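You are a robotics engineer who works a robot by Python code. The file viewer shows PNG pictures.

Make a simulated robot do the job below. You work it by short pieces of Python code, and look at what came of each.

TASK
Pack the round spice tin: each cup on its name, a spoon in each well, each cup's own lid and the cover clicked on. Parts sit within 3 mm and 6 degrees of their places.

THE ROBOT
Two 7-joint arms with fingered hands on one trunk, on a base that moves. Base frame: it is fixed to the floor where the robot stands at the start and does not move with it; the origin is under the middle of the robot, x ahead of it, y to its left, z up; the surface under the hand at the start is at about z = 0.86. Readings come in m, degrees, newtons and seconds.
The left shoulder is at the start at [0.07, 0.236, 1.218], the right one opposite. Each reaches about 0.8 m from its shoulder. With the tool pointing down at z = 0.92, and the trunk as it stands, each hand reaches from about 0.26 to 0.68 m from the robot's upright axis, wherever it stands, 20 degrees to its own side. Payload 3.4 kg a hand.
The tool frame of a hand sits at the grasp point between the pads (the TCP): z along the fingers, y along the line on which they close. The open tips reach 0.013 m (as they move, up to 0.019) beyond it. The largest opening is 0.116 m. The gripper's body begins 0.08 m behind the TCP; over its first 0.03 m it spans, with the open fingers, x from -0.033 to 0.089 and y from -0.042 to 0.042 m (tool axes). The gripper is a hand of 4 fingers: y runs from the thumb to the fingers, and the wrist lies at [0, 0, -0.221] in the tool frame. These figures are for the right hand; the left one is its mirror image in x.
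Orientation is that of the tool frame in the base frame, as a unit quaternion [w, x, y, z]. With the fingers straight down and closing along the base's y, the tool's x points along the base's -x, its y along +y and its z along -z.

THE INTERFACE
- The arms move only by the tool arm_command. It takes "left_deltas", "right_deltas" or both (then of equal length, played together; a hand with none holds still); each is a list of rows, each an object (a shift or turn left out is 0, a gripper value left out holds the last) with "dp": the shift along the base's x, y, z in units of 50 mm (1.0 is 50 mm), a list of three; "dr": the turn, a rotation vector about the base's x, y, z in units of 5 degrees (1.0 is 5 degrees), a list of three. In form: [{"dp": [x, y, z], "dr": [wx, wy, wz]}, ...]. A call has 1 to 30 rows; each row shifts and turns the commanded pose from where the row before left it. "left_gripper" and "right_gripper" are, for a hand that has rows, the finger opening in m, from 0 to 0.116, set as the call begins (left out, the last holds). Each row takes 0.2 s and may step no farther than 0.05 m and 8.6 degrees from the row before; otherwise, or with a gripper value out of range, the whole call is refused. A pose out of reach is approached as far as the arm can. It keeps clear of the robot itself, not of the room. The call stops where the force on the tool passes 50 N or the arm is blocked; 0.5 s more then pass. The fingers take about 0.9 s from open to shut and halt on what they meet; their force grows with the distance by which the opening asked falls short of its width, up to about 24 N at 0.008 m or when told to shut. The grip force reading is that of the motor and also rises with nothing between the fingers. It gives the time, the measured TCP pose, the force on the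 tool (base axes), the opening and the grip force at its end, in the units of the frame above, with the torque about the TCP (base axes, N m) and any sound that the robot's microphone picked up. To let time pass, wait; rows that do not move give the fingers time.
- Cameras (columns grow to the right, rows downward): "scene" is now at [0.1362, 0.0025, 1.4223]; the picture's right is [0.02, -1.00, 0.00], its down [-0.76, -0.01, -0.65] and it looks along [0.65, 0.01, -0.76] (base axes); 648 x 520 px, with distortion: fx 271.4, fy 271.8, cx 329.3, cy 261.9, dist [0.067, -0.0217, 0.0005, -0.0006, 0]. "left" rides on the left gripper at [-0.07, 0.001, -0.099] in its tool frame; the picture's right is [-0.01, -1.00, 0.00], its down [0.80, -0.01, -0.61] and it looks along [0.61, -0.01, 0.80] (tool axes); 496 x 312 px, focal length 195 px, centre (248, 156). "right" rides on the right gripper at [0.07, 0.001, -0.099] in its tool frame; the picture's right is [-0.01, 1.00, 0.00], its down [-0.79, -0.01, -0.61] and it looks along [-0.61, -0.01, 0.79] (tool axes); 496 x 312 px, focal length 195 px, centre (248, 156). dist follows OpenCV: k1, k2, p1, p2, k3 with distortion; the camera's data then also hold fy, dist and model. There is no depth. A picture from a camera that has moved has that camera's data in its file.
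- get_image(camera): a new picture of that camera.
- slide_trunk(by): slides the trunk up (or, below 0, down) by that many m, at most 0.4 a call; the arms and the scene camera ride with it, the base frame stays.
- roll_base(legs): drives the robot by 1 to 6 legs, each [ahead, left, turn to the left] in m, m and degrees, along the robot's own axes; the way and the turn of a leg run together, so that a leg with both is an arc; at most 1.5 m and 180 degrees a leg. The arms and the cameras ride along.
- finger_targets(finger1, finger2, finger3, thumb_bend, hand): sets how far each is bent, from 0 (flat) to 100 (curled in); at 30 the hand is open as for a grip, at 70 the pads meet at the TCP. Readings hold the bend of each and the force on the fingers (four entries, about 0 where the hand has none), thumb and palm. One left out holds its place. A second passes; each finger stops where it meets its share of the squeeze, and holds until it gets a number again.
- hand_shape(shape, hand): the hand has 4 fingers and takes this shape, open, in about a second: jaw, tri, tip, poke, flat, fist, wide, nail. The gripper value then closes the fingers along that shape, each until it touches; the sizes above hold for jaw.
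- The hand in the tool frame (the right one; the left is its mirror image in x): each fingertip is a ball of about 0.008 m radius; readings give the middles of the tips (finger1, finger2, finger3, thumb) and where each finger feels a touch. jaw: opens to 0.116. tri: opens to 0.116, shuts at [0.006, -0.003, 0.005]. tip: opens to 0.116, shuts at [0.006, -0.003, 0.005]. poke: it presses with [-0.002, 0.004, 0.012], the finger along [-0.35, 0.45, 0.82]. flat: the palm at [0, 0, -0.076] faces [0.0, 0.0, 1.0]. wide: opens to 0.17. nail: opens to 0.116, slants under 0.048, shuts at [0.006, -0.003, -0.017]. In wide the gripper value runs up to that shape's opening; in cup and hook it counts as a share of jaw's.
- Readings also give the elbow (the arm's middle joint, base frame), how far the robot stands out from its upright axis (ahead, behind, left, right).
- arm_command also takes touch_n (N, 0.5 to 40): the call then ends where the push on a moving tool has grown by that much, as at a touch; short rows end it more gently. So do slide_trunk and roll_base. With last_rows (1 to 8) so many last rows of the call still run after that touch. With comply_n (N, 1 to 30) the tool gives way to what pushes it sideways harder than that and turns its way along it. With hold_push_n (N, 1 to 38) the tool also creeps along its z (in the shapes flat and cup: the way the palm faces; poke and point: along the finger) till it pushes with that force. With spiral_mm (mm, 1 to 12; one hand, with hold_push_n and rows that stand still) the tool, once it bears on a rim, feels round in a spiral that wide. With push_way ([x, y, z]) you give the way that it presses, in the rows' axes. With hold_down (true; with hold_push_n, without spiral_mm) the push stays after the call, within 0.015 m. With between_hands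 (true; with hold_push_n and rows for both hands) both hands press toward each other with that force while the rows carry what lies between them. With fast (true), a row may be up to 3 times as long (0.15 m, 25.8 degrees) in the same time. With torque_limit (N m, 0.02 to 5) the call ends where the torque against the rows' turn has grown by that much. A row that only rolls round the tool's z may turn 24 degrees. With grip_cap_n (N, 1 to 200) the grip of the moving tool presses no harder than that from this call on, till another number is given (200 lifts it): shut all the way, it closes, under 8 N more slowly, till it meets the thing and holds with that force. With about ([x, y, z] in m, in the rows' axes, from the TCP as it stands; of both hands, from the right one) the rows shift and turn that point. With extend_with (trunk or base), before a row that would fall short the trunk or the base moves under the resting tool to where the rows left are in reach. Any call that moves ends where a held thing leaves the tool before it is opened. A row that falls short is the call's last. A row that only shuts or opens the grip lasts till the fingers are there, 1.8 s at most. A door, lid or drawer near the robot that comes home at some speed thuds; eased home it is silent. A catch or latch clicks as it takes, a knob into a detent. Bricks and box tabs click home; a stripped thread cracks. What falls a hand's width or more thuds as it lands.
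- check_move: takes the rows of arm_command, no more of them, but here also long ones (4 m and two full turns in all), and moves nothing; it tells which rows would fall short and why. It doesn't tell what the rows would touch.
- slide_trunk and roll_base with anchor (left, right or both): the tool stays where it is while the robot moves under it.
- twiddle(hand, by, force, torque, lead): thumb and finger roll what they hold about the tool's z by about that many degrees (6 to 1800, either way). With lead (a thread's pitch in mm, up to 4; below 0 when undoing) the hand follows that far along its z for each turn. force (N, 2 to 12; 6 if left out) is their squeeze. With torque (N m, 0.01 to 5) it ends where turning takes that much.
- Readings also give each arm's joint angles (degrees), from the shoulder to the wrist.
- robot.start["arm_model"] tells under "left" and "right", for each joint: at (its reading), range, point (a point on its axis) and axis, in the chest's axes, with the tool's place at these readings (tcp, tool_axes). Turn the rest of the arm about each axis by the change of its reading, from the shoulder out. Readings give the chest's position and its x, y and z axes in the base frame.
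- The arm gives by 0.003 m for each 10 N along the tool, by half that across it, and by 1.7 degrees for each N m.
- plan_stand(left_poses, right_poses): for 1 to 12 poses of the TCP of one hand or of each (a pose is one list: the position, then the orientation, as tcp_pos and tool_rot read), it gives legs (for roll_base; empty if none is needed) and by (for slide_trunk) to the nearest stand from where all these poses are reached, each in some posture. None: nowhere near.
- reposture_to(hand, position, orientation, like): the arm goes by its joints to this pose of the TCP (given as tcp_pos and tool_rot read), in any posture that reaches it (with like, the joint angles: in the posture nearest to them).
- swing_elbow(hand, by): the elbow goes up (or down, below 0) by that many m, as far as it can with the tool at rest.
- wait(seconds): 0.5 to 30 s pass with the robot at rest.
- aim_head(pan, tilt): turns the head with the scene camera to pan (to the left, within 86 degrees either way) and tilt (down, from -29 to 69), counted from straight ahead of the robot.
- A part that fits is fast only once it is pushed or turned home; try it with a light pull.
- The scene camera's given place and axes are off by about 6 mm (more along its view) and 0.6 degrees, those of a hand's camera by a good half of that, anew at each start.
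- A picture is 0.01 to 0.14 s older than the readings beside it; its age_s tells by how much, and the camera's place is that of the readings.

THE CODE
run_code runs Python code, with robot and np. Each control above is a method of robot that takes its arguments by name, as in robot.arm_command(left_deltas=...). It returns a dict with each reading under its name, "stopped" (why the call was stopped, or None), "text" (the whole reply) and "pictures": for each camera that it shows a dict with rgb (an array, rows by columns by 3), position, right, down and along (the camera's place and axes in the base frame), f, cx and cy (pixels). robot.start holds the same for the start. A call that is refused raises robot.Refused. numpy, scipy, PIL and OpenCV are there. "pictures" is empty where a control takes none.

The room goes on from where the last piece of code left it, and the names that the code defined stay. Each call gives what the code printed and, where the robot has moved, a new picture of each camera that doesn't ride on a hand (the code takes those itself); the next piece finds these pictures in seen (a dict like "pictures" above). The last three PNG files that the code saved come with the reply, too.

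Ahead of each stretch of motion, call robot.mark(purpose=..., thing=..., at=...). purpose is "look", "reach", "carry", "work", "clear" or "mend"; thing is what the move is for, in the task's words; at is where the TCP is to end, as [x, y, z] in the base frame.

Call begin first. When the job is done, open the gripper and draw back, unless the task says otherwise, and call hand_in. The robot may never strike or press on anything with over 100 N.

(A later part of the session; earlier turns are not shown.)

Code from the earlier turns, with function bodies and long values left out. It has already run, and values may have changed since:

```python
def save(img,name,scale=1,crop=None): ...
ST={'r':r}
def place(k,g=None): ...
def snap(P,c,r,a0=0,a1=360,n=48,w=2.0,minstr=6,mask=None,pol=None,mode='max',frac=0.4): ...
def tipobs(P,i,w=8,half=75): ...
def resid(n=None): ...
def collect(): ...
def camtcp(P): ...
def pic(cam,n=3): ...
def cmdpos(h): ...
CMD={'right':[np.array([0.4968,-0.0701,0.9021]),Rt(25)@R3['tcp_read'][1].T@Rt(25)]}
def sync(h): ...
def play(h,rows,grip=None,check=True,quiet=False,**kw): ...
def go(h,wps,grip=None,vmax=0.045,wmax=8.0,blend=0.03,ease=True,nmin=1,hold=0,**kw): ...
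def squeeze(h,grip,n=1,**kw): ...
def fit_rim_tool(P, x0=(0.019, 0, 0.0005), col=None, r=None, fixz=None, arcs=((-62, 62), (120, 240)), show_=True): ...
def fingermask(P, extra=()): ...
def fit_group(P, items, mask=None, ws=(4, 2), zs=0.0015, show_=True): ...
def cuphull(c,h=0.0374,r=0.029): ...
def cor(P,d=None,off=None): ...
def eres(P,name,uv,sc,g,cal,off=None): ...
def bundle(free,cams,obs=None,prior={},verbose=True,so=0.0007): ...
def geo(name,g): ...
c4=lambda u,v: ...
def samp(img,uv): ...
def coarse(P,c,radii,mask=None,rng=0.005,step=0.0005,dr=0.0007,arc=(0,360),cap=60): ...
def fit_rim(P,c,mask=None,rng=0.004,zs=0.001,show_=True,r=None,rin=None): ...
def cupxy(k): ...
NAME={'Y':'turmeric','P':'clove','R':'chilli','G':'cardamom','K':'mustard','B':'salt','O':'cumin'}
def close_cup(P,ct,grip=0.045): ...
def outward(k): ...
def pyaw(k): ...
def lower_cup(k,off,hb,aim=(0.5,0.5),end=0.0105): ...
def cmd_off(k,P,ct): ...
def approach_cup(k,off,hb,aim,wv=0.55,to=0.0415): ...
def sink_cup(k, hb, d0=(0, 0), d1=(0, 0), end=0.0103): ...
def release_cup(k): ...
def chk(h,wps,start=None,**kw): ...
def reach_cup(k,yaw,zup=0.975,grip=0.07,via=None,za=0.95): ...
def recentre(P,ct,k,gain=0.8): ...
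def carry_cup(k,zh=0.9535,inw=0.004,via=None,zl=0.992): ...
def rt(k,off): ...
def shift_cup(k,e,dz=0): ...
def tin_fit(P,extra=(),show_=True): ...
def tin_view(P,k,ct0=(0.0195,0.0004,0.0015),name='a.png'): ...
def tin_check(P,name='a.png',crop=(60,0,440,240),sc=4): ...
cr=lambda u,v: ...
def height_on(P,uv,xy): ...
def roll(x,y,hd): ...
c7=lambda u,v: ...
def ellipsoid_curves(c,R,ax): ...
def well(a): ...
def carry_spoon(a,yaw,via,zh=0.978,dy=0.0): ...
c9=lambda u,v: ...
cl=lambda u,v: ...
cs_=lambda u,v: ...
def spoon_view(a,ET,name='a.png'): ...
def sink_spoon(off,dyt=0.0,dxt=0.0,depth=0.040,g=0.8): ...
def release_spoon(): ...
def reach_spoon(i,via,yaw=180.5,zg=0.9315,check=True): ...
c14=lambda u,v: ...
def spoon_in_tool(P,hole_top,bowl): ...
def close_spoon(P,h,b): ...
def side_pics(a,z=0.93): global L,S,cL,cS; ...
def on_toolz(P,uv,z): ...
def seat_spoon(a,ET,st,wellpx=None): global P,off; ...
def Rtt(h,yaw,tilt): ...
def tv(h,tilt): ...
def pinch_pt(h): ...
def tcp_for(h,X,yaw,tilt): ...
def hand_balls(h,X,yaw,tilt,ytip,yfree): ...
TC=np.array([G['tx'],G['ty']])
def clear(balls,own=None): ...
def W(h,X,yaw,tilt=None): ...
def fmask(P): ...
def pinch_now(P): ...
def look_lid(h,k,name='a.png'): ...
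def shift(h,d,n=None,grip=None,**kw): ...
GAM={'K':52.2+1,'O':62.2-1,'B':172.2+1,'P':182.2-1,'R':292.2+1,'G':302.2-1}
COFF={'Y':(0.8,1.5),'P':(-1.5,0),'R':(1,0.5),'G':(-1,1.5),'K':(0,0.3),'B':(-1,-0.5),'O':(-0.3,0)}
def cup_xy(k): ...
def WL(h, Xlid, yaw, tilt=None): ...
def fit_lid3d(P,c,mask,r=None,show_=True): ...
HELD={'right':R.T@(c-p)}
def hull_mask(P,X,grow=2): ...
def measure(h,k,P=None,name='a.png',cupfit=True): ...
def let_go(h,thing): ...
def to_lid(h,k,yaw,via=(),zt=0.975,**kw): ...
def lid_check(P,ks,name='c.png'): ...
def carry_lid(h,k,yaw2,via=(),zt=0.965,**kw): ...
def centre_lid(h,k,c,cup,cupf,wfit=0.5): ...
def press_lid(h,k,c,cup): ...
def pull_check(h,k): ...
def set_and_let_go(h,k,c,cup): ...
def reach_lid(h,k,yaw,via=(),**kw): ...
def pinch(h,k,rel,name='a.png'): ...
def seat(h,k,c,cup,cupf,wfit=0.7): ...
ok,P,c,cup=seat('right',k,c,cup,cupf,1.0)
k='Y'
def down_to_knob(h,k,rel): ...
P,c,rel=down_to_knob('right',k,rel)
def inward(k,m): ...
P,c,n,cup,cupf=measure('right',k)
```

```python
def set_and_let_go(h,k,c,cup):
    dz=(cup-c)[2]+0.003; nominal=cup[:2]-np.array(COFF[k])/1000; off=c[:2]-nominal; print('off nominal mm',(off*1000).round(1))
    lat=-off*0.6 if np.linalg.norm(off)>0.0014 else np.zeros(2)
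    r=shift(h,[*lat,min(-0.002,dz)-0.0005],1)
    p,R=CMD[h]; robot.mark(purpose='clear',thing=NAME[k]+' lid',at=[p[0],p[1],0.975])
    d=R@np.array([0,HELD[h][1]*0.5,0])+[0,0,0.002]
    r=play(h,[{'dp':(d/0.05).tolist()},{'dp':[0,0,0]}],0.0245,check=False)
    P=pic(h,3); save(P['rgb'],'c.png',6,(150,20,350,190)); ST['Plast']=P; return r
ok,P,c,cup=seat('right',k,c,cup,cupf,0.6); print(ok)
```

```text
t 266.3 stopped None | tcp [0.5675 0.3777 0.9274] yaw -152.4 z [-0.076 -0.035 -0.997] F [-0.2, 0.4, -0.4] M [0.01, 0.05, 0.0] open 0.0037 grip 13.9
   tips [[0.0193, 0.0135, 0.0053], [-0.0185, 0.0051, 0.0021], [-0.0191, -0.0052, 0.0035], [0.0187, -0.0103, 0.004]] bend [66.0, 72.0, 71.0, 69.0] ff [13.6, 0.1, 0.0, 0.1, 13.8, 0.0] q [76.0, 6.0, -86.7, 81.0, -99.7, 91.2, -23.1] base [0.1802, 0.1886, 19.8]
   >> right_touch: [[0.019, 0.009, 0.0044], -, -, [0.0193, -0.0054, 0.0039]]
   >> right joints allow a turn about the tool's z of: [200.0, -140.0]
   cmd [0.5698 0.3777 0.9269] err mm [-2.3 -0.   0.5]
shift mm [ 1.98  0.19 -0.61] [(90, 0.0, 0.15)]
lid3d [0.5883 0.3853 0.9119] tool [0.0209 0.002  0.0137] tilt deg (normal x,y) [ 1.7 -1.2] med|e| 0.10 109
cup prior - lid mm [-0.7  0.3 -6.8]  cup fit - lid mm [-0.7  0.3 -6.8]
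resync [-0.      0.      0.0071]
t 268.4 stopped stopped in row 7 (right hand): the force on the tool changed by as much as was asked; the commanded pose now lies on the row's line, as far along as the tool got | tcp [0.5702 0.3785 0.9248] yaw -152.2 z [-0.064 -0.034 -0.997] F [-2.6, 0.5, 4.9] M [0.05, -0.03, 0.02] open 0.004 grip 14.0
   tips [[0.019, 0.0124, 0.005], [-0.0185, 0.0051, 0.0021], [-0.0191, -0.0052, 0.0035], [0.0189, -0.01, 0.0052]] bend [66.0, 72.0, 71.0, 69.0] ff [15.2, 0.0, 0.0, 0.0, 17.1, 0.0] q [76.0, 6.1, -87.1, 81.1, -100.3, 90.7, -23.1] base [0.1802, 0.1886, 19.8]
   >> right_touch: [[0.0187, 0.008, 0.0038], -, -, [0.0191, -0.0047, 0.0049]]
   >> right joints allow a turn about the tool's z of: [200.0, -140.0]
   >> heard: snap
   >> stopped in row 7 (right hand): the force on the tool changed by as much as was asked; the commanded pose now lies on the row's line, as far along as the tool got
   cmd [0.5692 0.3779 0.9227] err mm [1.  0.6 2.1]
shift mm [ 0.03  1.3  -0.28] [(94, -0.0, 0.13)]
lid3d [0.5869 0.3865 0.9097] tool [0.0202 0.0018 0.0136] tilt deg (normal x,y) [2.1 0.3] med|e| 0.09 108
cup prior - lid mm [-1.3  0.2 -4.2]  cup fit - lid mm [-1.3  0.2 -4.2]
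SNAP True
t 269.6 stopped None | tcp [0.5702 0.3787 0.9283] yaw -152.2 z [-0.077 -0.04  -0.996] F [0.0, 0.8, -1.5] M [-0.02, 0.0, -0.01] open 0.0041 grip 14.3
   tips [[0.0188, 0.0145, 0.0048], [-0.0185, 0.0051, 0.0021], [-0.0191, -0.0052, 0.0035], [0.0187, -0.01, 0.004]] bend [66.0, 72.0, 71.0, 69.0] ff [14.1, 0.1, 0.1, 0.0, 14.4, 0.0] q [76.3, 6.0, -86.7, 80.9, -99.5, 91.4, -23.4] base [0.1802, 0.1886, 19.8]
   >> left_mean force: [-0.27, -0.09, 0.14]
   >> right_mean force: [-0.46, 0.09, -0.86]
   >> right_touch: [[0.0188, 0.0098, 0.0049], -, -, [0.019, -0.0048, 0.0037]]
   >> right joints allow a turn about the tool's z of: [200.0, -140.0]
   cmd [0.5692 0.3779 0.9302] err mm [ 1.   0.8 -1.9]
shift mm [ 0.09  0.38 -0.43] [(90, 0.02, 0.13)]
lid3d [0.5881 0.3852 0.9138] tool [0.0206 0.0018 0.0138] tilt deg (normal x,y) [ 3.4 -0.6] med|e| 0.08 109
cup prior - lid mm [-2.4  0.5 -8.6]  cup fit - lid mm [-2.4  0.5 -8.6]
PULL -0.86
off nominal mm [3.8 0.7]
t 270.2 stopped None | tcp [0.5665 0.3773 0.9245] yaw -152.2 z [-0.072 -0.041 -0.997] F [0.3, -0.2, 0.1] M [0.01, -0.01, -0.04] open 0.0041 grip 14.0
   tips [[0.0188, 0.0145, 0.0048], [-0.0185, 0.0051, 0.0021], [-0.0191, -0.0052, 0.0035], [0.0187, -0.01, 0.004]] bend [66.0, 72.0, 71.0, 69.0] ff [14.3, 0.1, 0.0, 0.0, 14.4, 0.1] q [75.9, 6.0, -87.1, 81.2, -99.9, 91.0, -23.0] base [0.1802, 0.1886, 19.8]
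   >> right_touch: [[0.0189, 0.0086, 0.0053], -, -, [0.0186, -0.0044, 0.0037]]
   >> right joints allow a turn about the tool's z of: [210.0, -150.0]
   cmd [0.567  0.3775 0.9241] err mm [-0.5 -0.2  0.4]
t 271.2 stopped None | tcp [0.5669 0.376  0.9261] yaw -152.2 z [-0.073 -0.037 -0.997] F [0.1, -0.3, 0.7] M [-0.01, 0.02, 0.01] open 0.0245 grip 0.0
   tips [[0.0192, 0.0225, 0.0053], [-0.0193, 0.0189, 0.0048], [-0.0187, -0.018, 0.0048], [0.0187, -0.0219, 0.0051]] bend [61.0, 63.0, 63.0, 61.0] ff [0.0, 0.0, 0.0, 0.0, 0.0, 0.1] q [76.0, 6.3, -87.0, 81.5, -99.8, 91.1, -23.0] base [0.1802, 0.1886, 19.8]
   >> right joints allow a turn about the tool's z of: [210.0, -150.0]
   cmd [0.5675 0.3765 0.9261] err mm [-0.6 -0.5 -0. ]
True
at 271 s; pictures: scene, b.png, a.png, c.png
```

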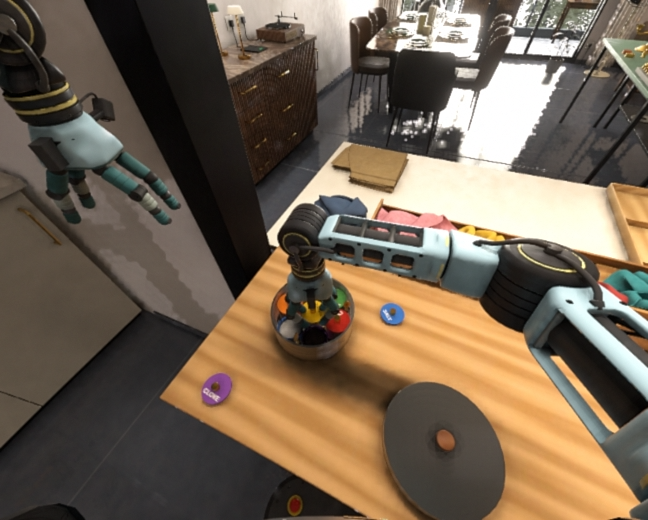

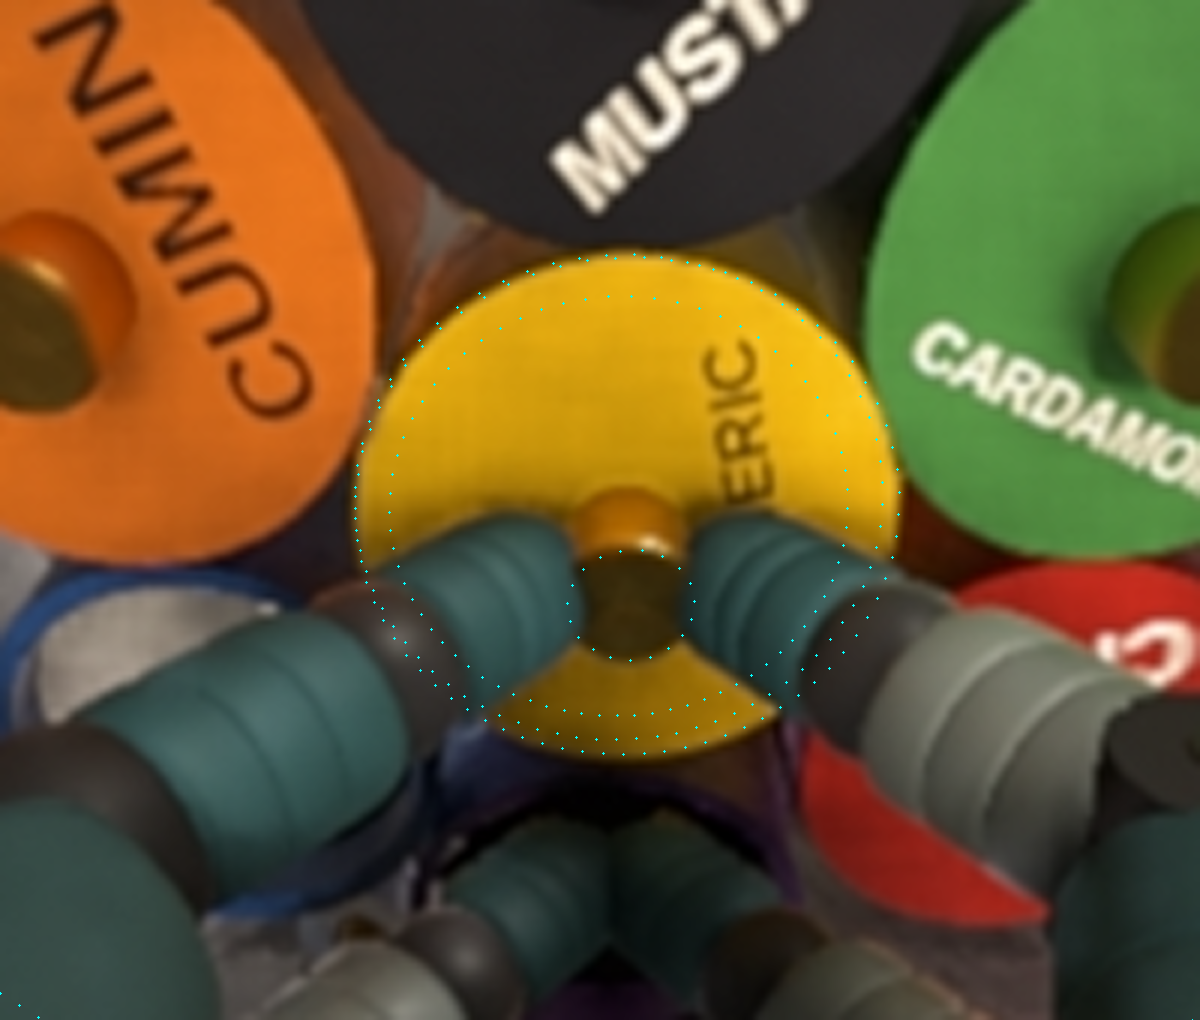

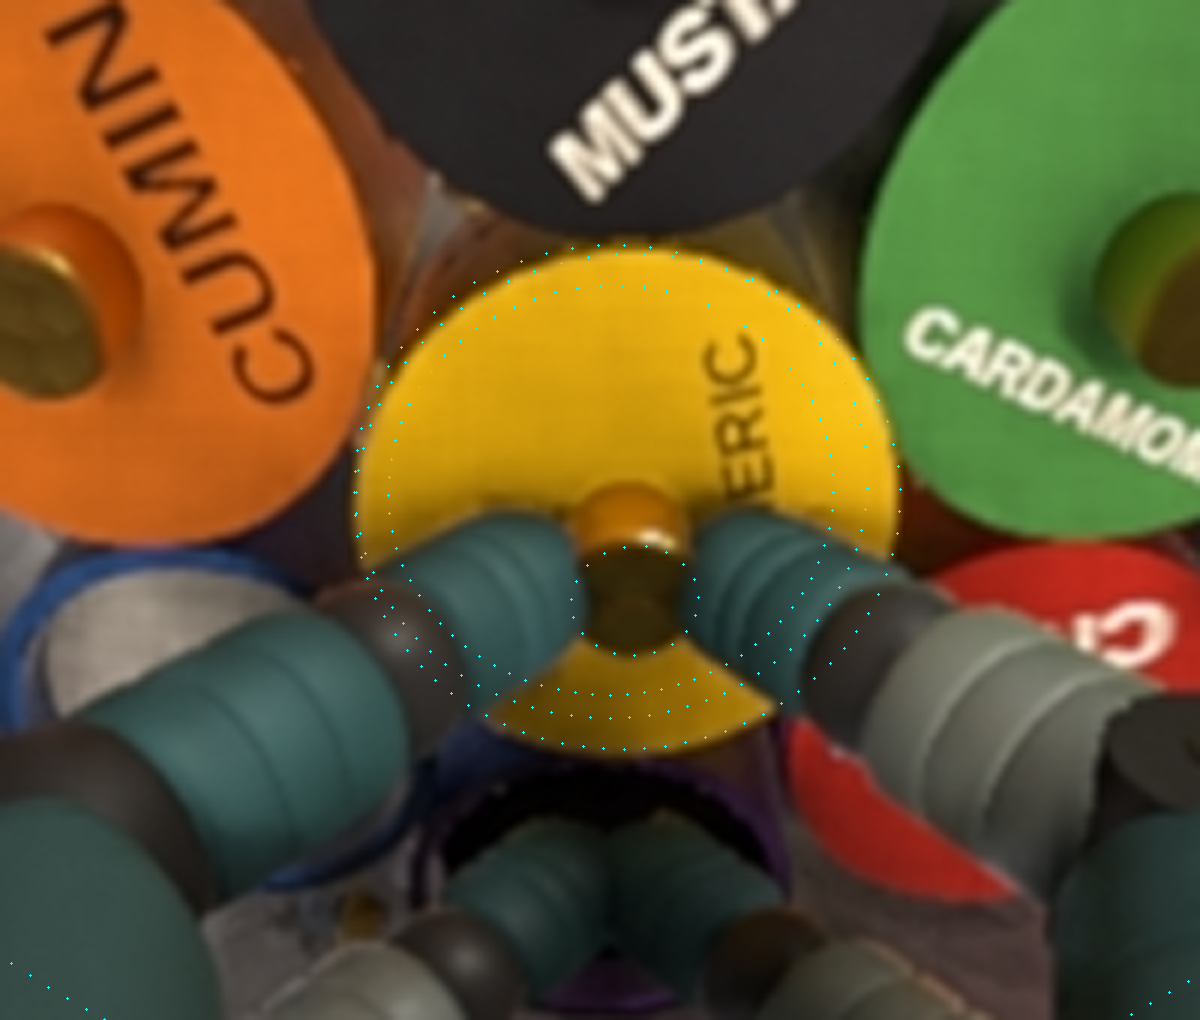

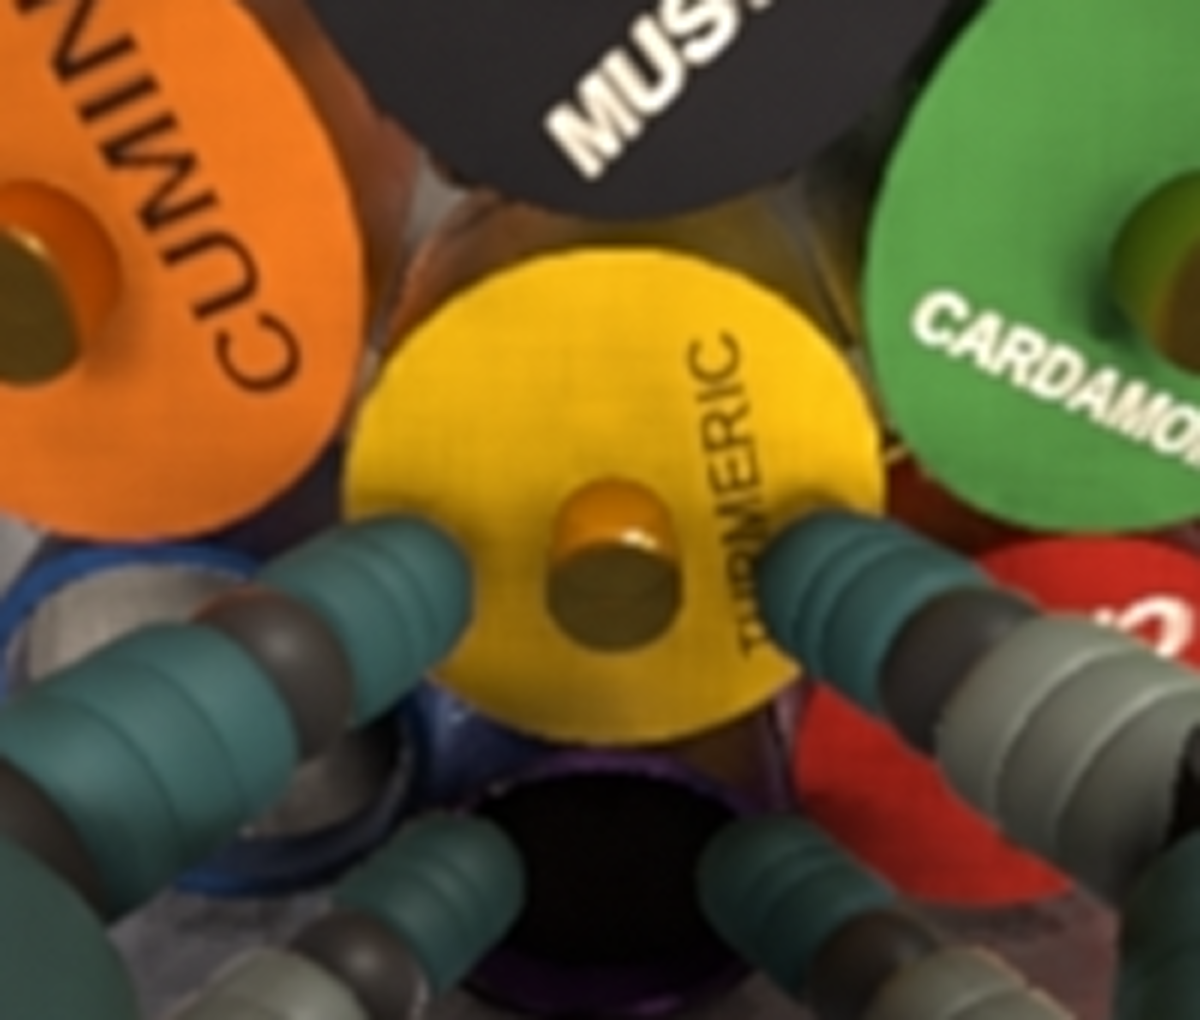

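```python
lid_check(ST['Plast'],'YOKGR','c.png')
k='B'
P,c,rel=reach_lid('right',k,280,via=[([0.635,0.285,0.975],255)])
P,c,rel=down_to_knob('right',k,rel)
```

```text
shift mm [-0.12  2.18 -0.52] [(90, 0.01, 0.14)]
  lid Y off its place mm [0.8 0.5 0.9]
  lid O off its place mm [-1.4  0.4  0.3]
  lid K off its place mm [1.1 0.4 0. ]
  lid G off its place mm [-0.  -0.1  0.2]
  lid R off its place mm [1.6 0.3 0.7]
t 274.4 stopped None | tcp [0.6689 0.201  0.9038] yaw -78.9 z [ 0.012 -0.08  -0.997] F [-0.3, -0.1, -0.1] M [0.01, -0.01, 0.02] open 0.0246 grip 0.0
   tips [[0.0189, 0.0204, 0.0046], [-0.0194, 0.02, 0.0054], [-0.0192, -0.02, 0.0035], [0.0189, -0.0203, 0.0048]] bend [61.0, 62.0, 62.0, 61.0] ff [0.1, 0.0, 0.0, 0.0, 0.1, 0.1] q [76.1, 39.0, -90.0, 99.2, -103.6, 87.4, -110.0] base [0.1802, 0.1886, 19.8]
   >> right joints allow a turn about the tool's z of: [300.0, -60.0]
   cmd [0.6693 0.2006 0.9033] err mm [-0.4  0.4  0.5]
rim world [0.6655 0.2194 0.8694] tool [0.0227 0.0004 0.0334] med|e| 0.13 89
lid top rel. pinch point mm [  0.    1.4 -29.9]
t 275.3 stopped None | tcp [0.6676 0.2012 0.8881] yaw -79.2 z [ 0.012 -0.077 -0.997] F [0.2, -0.4, -0.4] M [0.01, 0.01, -0.01] open 0.0246 grip 0.0
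   tips [[0.0189, 0.0204, 0.0046], [-0.0194, 0.02, 0.0054], [-0.0192, -0.02, 0.0035], [0.0189, -0.0203, 0.0048]] bend [61.0, 62.0, 62.0, 61.0] ff [0.1, 0.0, 0.0, 0.0, 0.1, 0.1] q [74.6, 38.2, -90.9, 98.1, -105.0, 85.7, -109.9] base [0.1802, 0.1886, 19.8]
   >> right joints allow a turn about the tool's z of: [300.0, -60.0]
   cmd [0.6693 0.2015 0.886 ] err mm [-1.7 -0.3  2.1]
rim world [0.6658 0.2201 0.8689] tool [0.0197 0.0014 0.0169] med|e| 0.18 85
lid top rel. pinch point mm [  1.4  -0.1 -13.2]
at 275 s; pictures: scene, c.png, a.png, b.png
```

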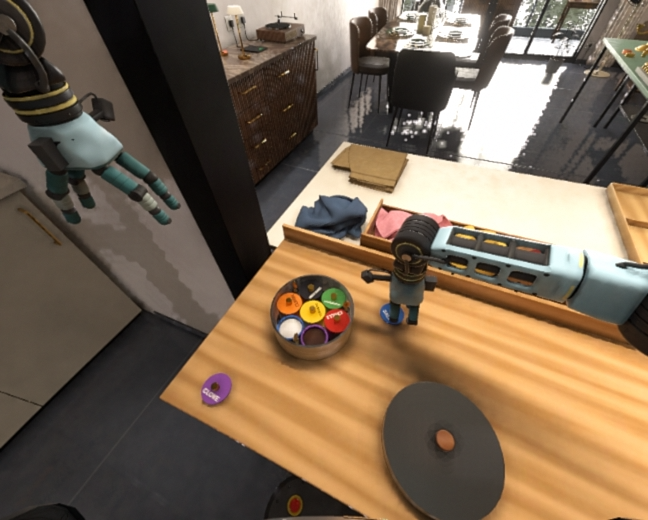

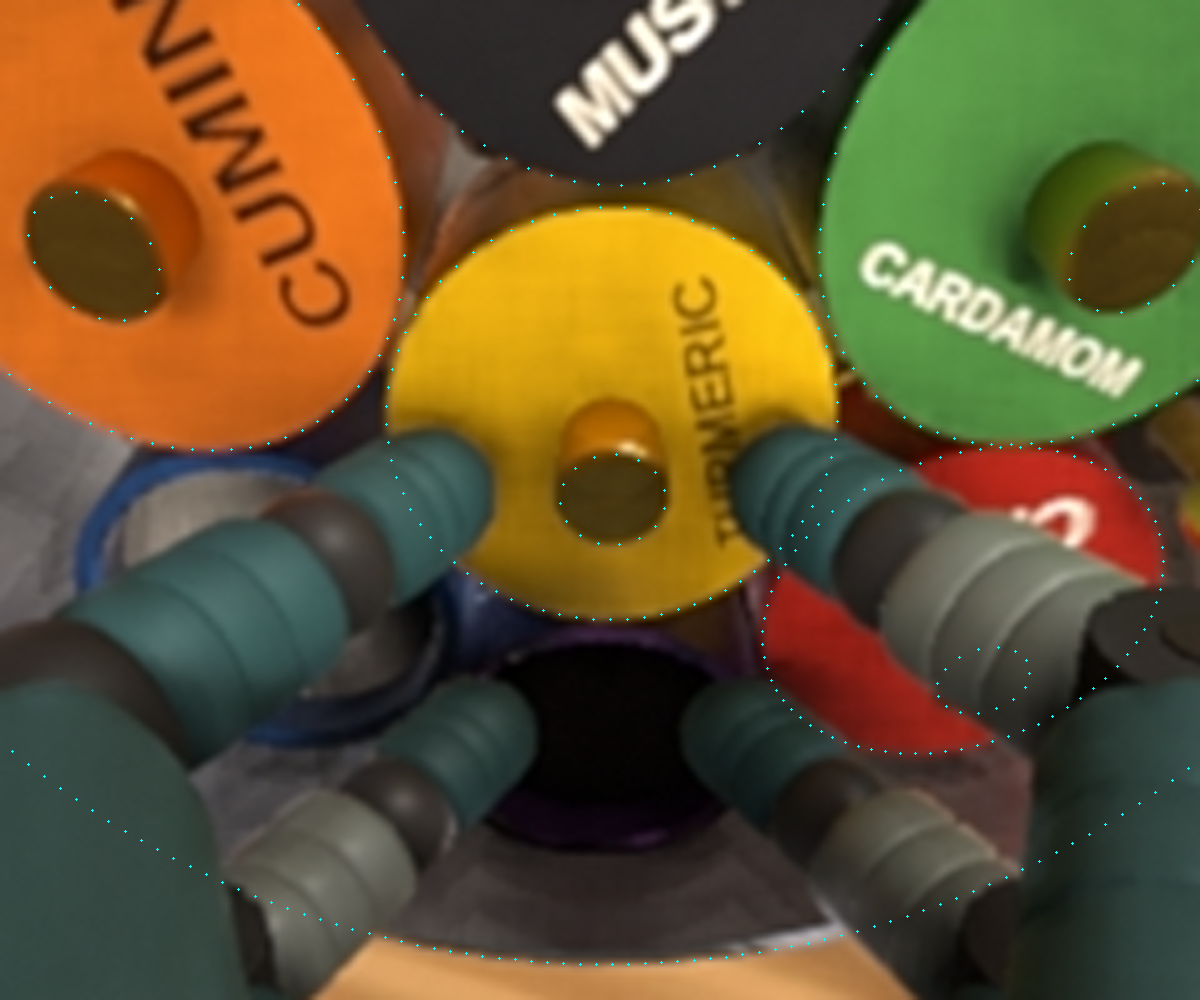

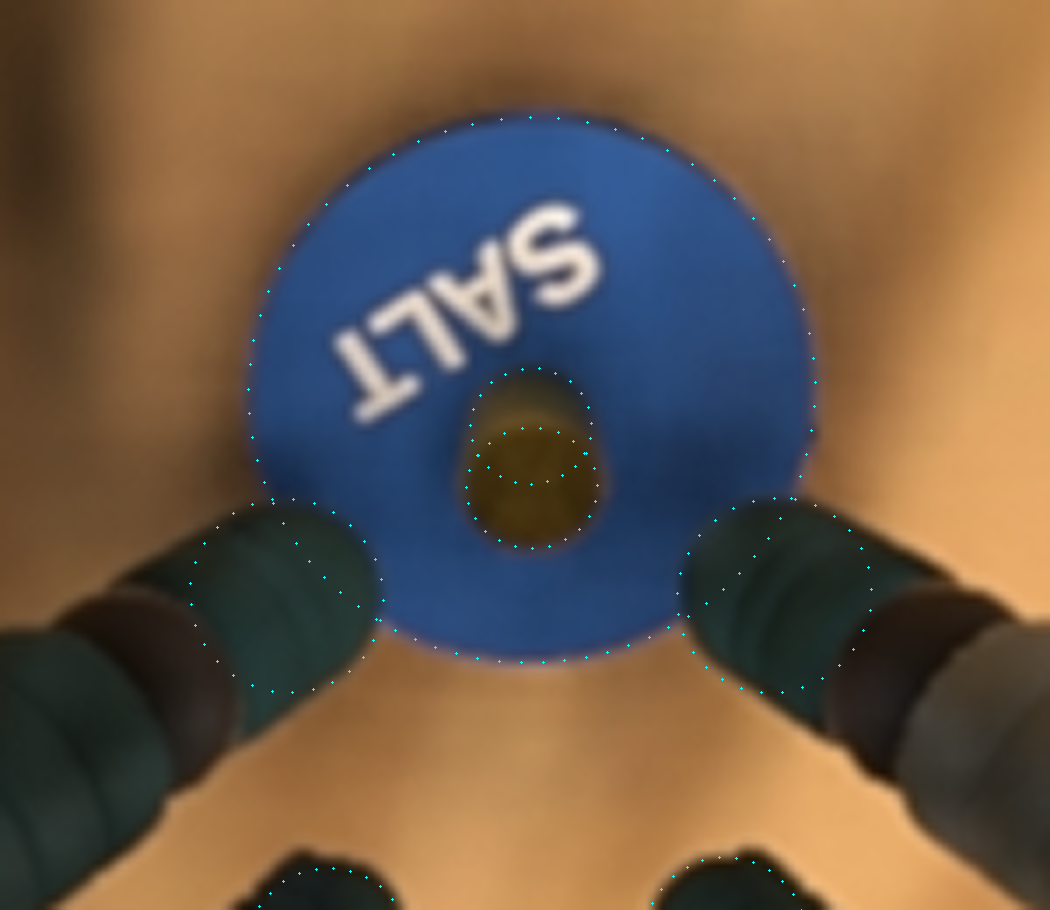

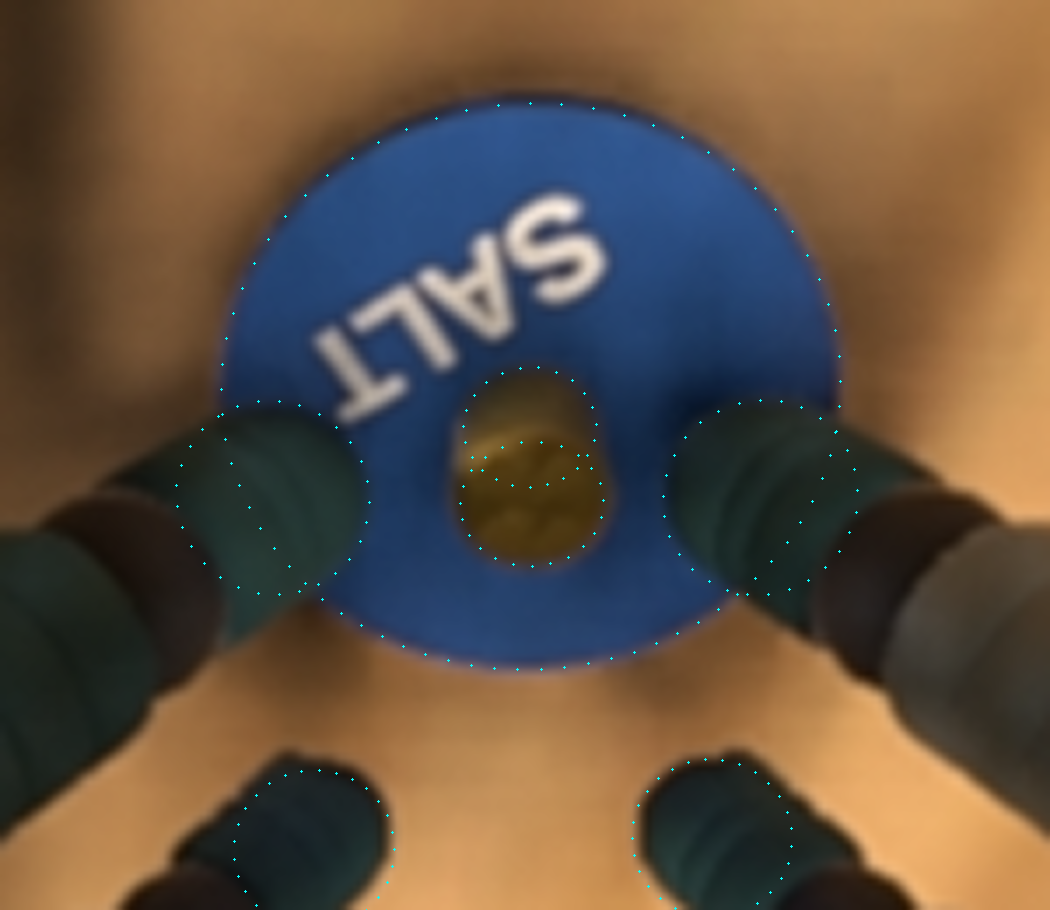

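```python
P,c,n=pinch('right',k,rel+[0,0,-0.0001],'b.png')
r=carry_lid('right',k,GAM[k]+180,via=[([0.635,0.265,0.965],305)],vmax=0.04)
P,c,n,cup,cupf=measure('right',k)
```

```text
t 277.5 stopped None | tcp [0.6683 0.2014 0.8853] yaw -79.2 z [ 0.012 -0.077 -0.997] F [0.1, 0.1, -0.4] M [-0.03, 0.01, -0.01] open 0.0074 grip 13.6
   tips [[0.0197, 0.0118, 0.0043], [-0.0187, 0.0054, 0.0041], [-0.0185, -0.0065, 0.0043], [0.018, -0.0134, 0.0035]] bend [67.0, 71.0, 71.0, 66.0] ff [7.9, 0.0, 0.0, 0.0, 7.9, 0.1] q [74.4, 38.3, -91.0, 97.9, -105.2, 85.4, -110.1] base [0.1802, 0.1886, 19.8]
   >> left_mean force: [-0.11, 0.01, 0.12]
   >> right_mean force: [0.27, -0.11, 0.82]
   >> right_touch: [[0.0212, 0.0059, 0.0049], -, -, [0.0197, -0.0069, 0.0034]]
   >> right joints allow a turn about the tool's z of: [300.0, -60.0]
   cmd [0.6694 0.2008 0.8847] err mm [-1.1  0.6  0.6]
lid3d [0.6658 0.2204 0.8693] tool [ 0.021  -0.0003  0.0142] tilt deg (normal x,y) [2.1 0.9] med|e| 0.11 109
t 280.7 stopped None | tcp [0.5593 0.4088 0.9368] yaw -5.8 z [ 0.083 -0.01  -0.996] F [-0.9, 0.7, -0.4] M [0.02, 0.0, -0.01] open 0.0069 grip 6.2
   tips [[0.0197, 0.0118, 0.0043], [-0.0187, 0.0054, 0.0041], [-0.0185, -0.0065, 0.0043], [0.019, -0.0121, 0.0045]] bend [68.0, 71.0, 71.0, 66.0] ff [7.7, 0.0, 0.0, 0.1, 7.2, 0.1] q [81.9, 0.1, -92.7, 81.5, -102.3, 87.6, -162.2] base [0.1802, 0.1886, 19.8]
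   >> right_touch: [[0.0194, 0.0076, 0.0035], -, -, [0.0198, -0.0083, 0.0033]]
   >> right joints allow a turn about the tool's z of: [350.0, -10.0]
   cmd [0.5589 0.4099 0.936 ] err mm [ 0.4 -1.1  0.8]
shift mm [-1.21  1.09  0.97] [(112, -0.01, 0.17)]
lid3d [0.5393 0.4114 0.923 ] tool [ 0.0218 -0.0001  0.0135] tilt deg (normal x,y) [-0.3  0.7] med|e| 0.19 96
cup fit vs prior mm [-1.   0.2] n 43 med|e| 0.37
cup prior - lid mm [ -5.3   4.3 -16.4]  cup fit - lid mm [ -6.3   4.5 -16.4]
at 281 s; pictures: scene, b.png, a.png
```

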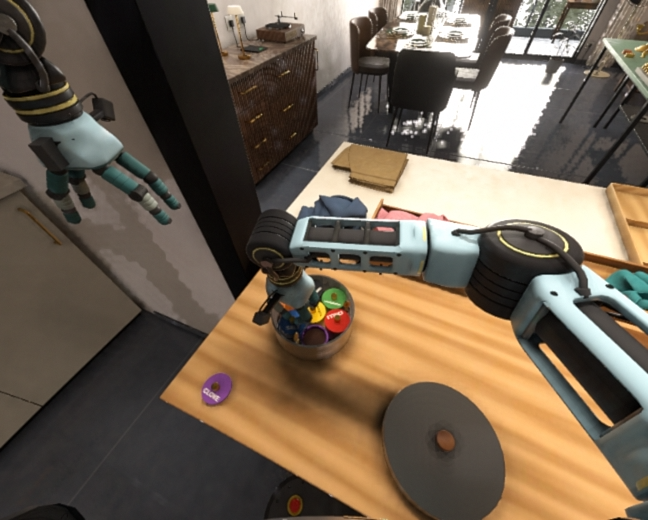

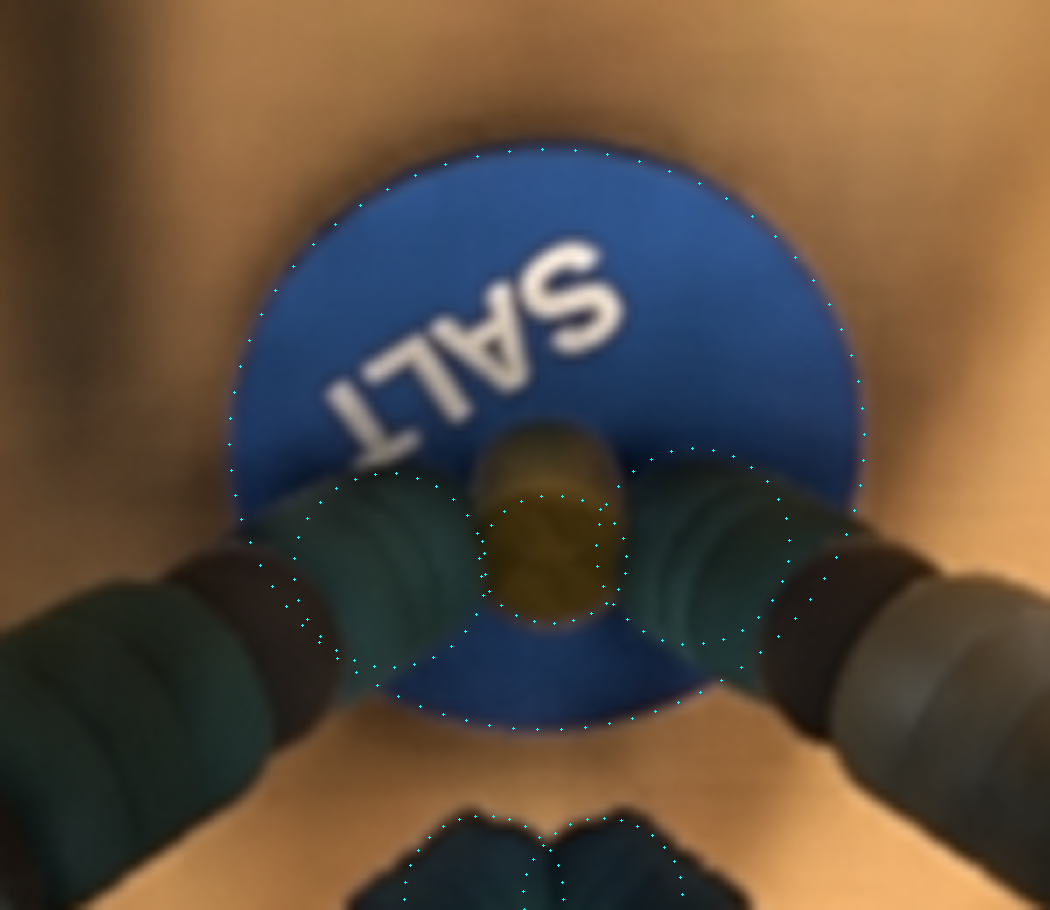

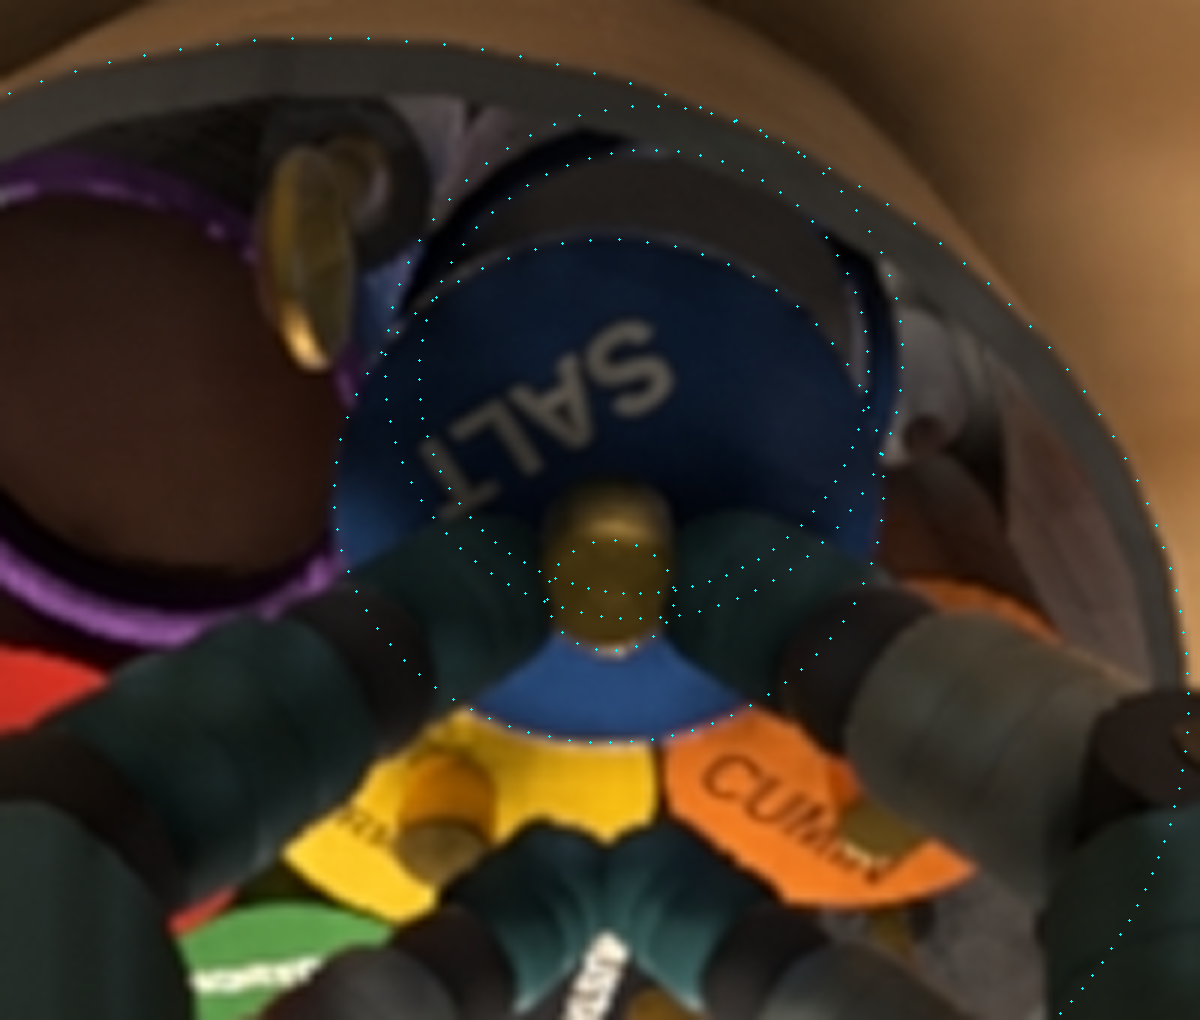

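```python
ok,P,c,cup=seat('right',k,c,cup,cupf,0.4); print(ok)
```

```text
t 281.6 stopped None | tcp [0.5536 0.4139 0.9286] yaw -6.0 z [ 0.081 -0.01  -0.997] F [0.7, 0.0, 0.5] M [-0.01, 0.02, -0.04] open 0.0073 grip 6.1
   tips [[0.0197, 0.0118, 0.0043], [-0.019, 0.0061, 0.004], [-0.0185, -0.0065, 0.0043], [0.0197, -0.0128, 0.004]] bend [68.0, 71.0, 71.0, 66.0] ff [6.2, 0.0, 0.0, 0.0, 5.9, 0.1] q [81.1, -1.2, -93.4, 80.4, -102.9, 86.9, -161.7] base [0.1802, 0.1886, 19.8]
   >> right_touch: [[0.0199, 0.0074, 0.0041], -, -, [0.0194, -0.0069, 0.0032]]
   >> right joints allow a turn about the tool's z of: [350.0, -10.0]
   cmd [0.5538 0.4138 0.9284] err mm [-0.2  0.1  0.2]
shift mm [-1.85 -0.77 -0.07] [(102, 0.01, 0.15)]
lid3d [0.5338 0.4142 0.9135] tool [ 0.0212 -0.0007  0.0138] tilt deg (normal x,y) [-2.1 -0.7] med|e| 0.13 75
cup prior - lid mm [-0.8 -0.3 -7.9]  cup fit - lid mm [-0.8 -0.3 -7.9]
resync [-0.0009  0.0003  0.0065]
t 283.8 stopped stopped in row 7 (right hand): the force on the tool changed by as much as was asked; the commanded pose now lies on the row's line, as far along as the tool got | tcp [0.5538 0.4149 0.9226] yaw -5.8 z [ 0.07  -0.008 -0.998] F [0.7, -0.3, 2.7] M [0.03, 0.09, 0.01] open 0.0078 grip 14.7
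   tips [[0.0189, 0.0108, 0.004], [-0.019, 0.006, 0.0027], [-0.0195, -0.0064, 0.0031], [0.0171, -0.0117, 0.0044]] bend [68.0, 72.0, 71.0, 66.0] ff [14.5, 0.1, 0.0, 0.0, 14.7, 0.0] q [80.5, -1.1, -93.7, 79.9, -102.8, 86.1, -162.2] base [0.1802, 0.1886, 19.8]
   >> right_touch: [[0.0198, 0.0067, 0.0047], -, -, [0.0199, -0.008, 0.0044]]
   >> right joints allow a turn about the tool's z of: [350.0, -10.0]
   >> heard: snap
   >> stopped in row 7 (right hand): the force on the tool changed by as much as was asked; the commanded pose now lies on the row's line, as far along as the tool got
   cmd [0.5523 0.4139 0.9226] err mm [1.5 1.  0. ]
shift mm [-1.36  0.25  0.05] [(107, 0.0, 0.16)]
lid3d [0.5337 0.415  0.9079] tool [ 0.0213 -0.0007  0.0141] tilt deg (normal x,y) [-2.1  0.2] med|e| 0.11 68
cup prior - lid mm [-0.3 -0.1 -2.1]  cup fit - lid mm [-0.3 -0.1 -2.1]
SNAP True
t 285.1 stopped None | tcp [0.5535 0.4143 0.9295] yaw -6.0 z [ 0.081 -0.014 -0.997] F [-0.2, -0.9, -0.6] M [-0.01, -0.02, 0.0] open 0.0076 grip 6.1
   tips [[0.02, 0.0115, 0.0045], [-0.0195, 0.005, 0.0042], [-0.0188, -0.0066, 0.0036], [0.0185, -0.0125, 0.0043]] bend [68.0, 71.0, 71.0, 66.0] ff [5.8, 0.0, 0.1, 0.0, 5.5, 0.1] q [81.3, -1.3, -93.5, 80.4, -102.7, 87.0, -161.6] base [0.1802, 0.1886, 19.8]
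   >> left_mean force: [0.11, -0.19, 0.16]
   >> right_mean force: [-0.15, -0.18, -0.8]
   >> right_touch: [[0.0203, 0.0062, 0.0036], -, -, [0.0207, -0.0074, 0.0044]]
   >> right joints allow a turn about the tool's z of: [350.0, -10.0]
   cmd [0.5523 0.4139 0.9292] err mm [1.2 0.4 0.3]
shift mm [-2.1  -0.05 -1.13] [(134, 0.03, 0.41)]
lid3d [0.5328 0.4155 0.9142] tool [ 0.0214 -0.0006  0.0143] tilt deg (normal x,y) [-2.9 -0.5] med|e| 0.12 74
cup prior - lid mm [-0.1 -0.9 -9.6]  cup fit - lid mm [-0.1 -0.9 -9.6]
PULL -0.8
off nominal mm [-1.3  0.5]
t 285.9 stopped None | tcp [0.5539 0.4143 0.9234] yaw -6.0 z [ 0.081 -0.012 -0.997] F [2.0, 0.4, 3.6] M [0.01, 0.07, 0.01] open 0.0077 grip 10.3
   tips [[0.02, 0.0115, 0.0045], [-0.0195, 0.005, 0.0042], [-0.0188, -0.0066, 0.0036], [0.0185, -0.0125, 0.0043]] bend [68.0, 71.0, 71.0, 66.0] ff [9.3, 0.1, 0.1, 0.0, 7.5, 0.0] q [80.8, -1.6, -94.0, 79.8, -103.0, 86.4, -161.8] base [0.1802, 0.1886, 19.8]
   >> right_touch: [[0.0212, 0.0076, 0.0062], -, -, [0.02, -0.0087, 0.0057]]
   >> right joints allow a turn about the tool's z of: [350.0, -10.0]
   cmd [0.5523 0.4139 0.922 ] err mm [1.6 0.4 1.4]
t 287.0 stopped None | tcp [0.5529 0.4139 0.9236] yaw -6.0 z [ 0.081 -0.012 -0.997] F [-0.6, 0.0, 0.9] M [-0.01, 0.02, -0.01] open 0.0258 grip 0.0
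   tips [[0.0192, 0.0198, 0.0039], [-0.0188, 0.0192, 0.0035], [-0.019, -0.019, 0.0041], [0.0182, -0.0202, 0.0035]] bend [62.0, 63.0, 63.0, 61.0] ff [0.0, 0.1, 0.1, 0.1, 0.0, 0.0] q [80.8, -1.5, -94.0, 80.1, -103.0, 86.4, -161.6] base [0.1802, 0.1886, 19.8]
   >> right joints allow a turn about the tool's z of: [350.0, -10.0]
   cmd [0.5523 0.4138 0.924 ] err mm [ 0.6  0.1 -0.4]
True
at 287 s; pictures: scene, b.png, a.png, c.png
```

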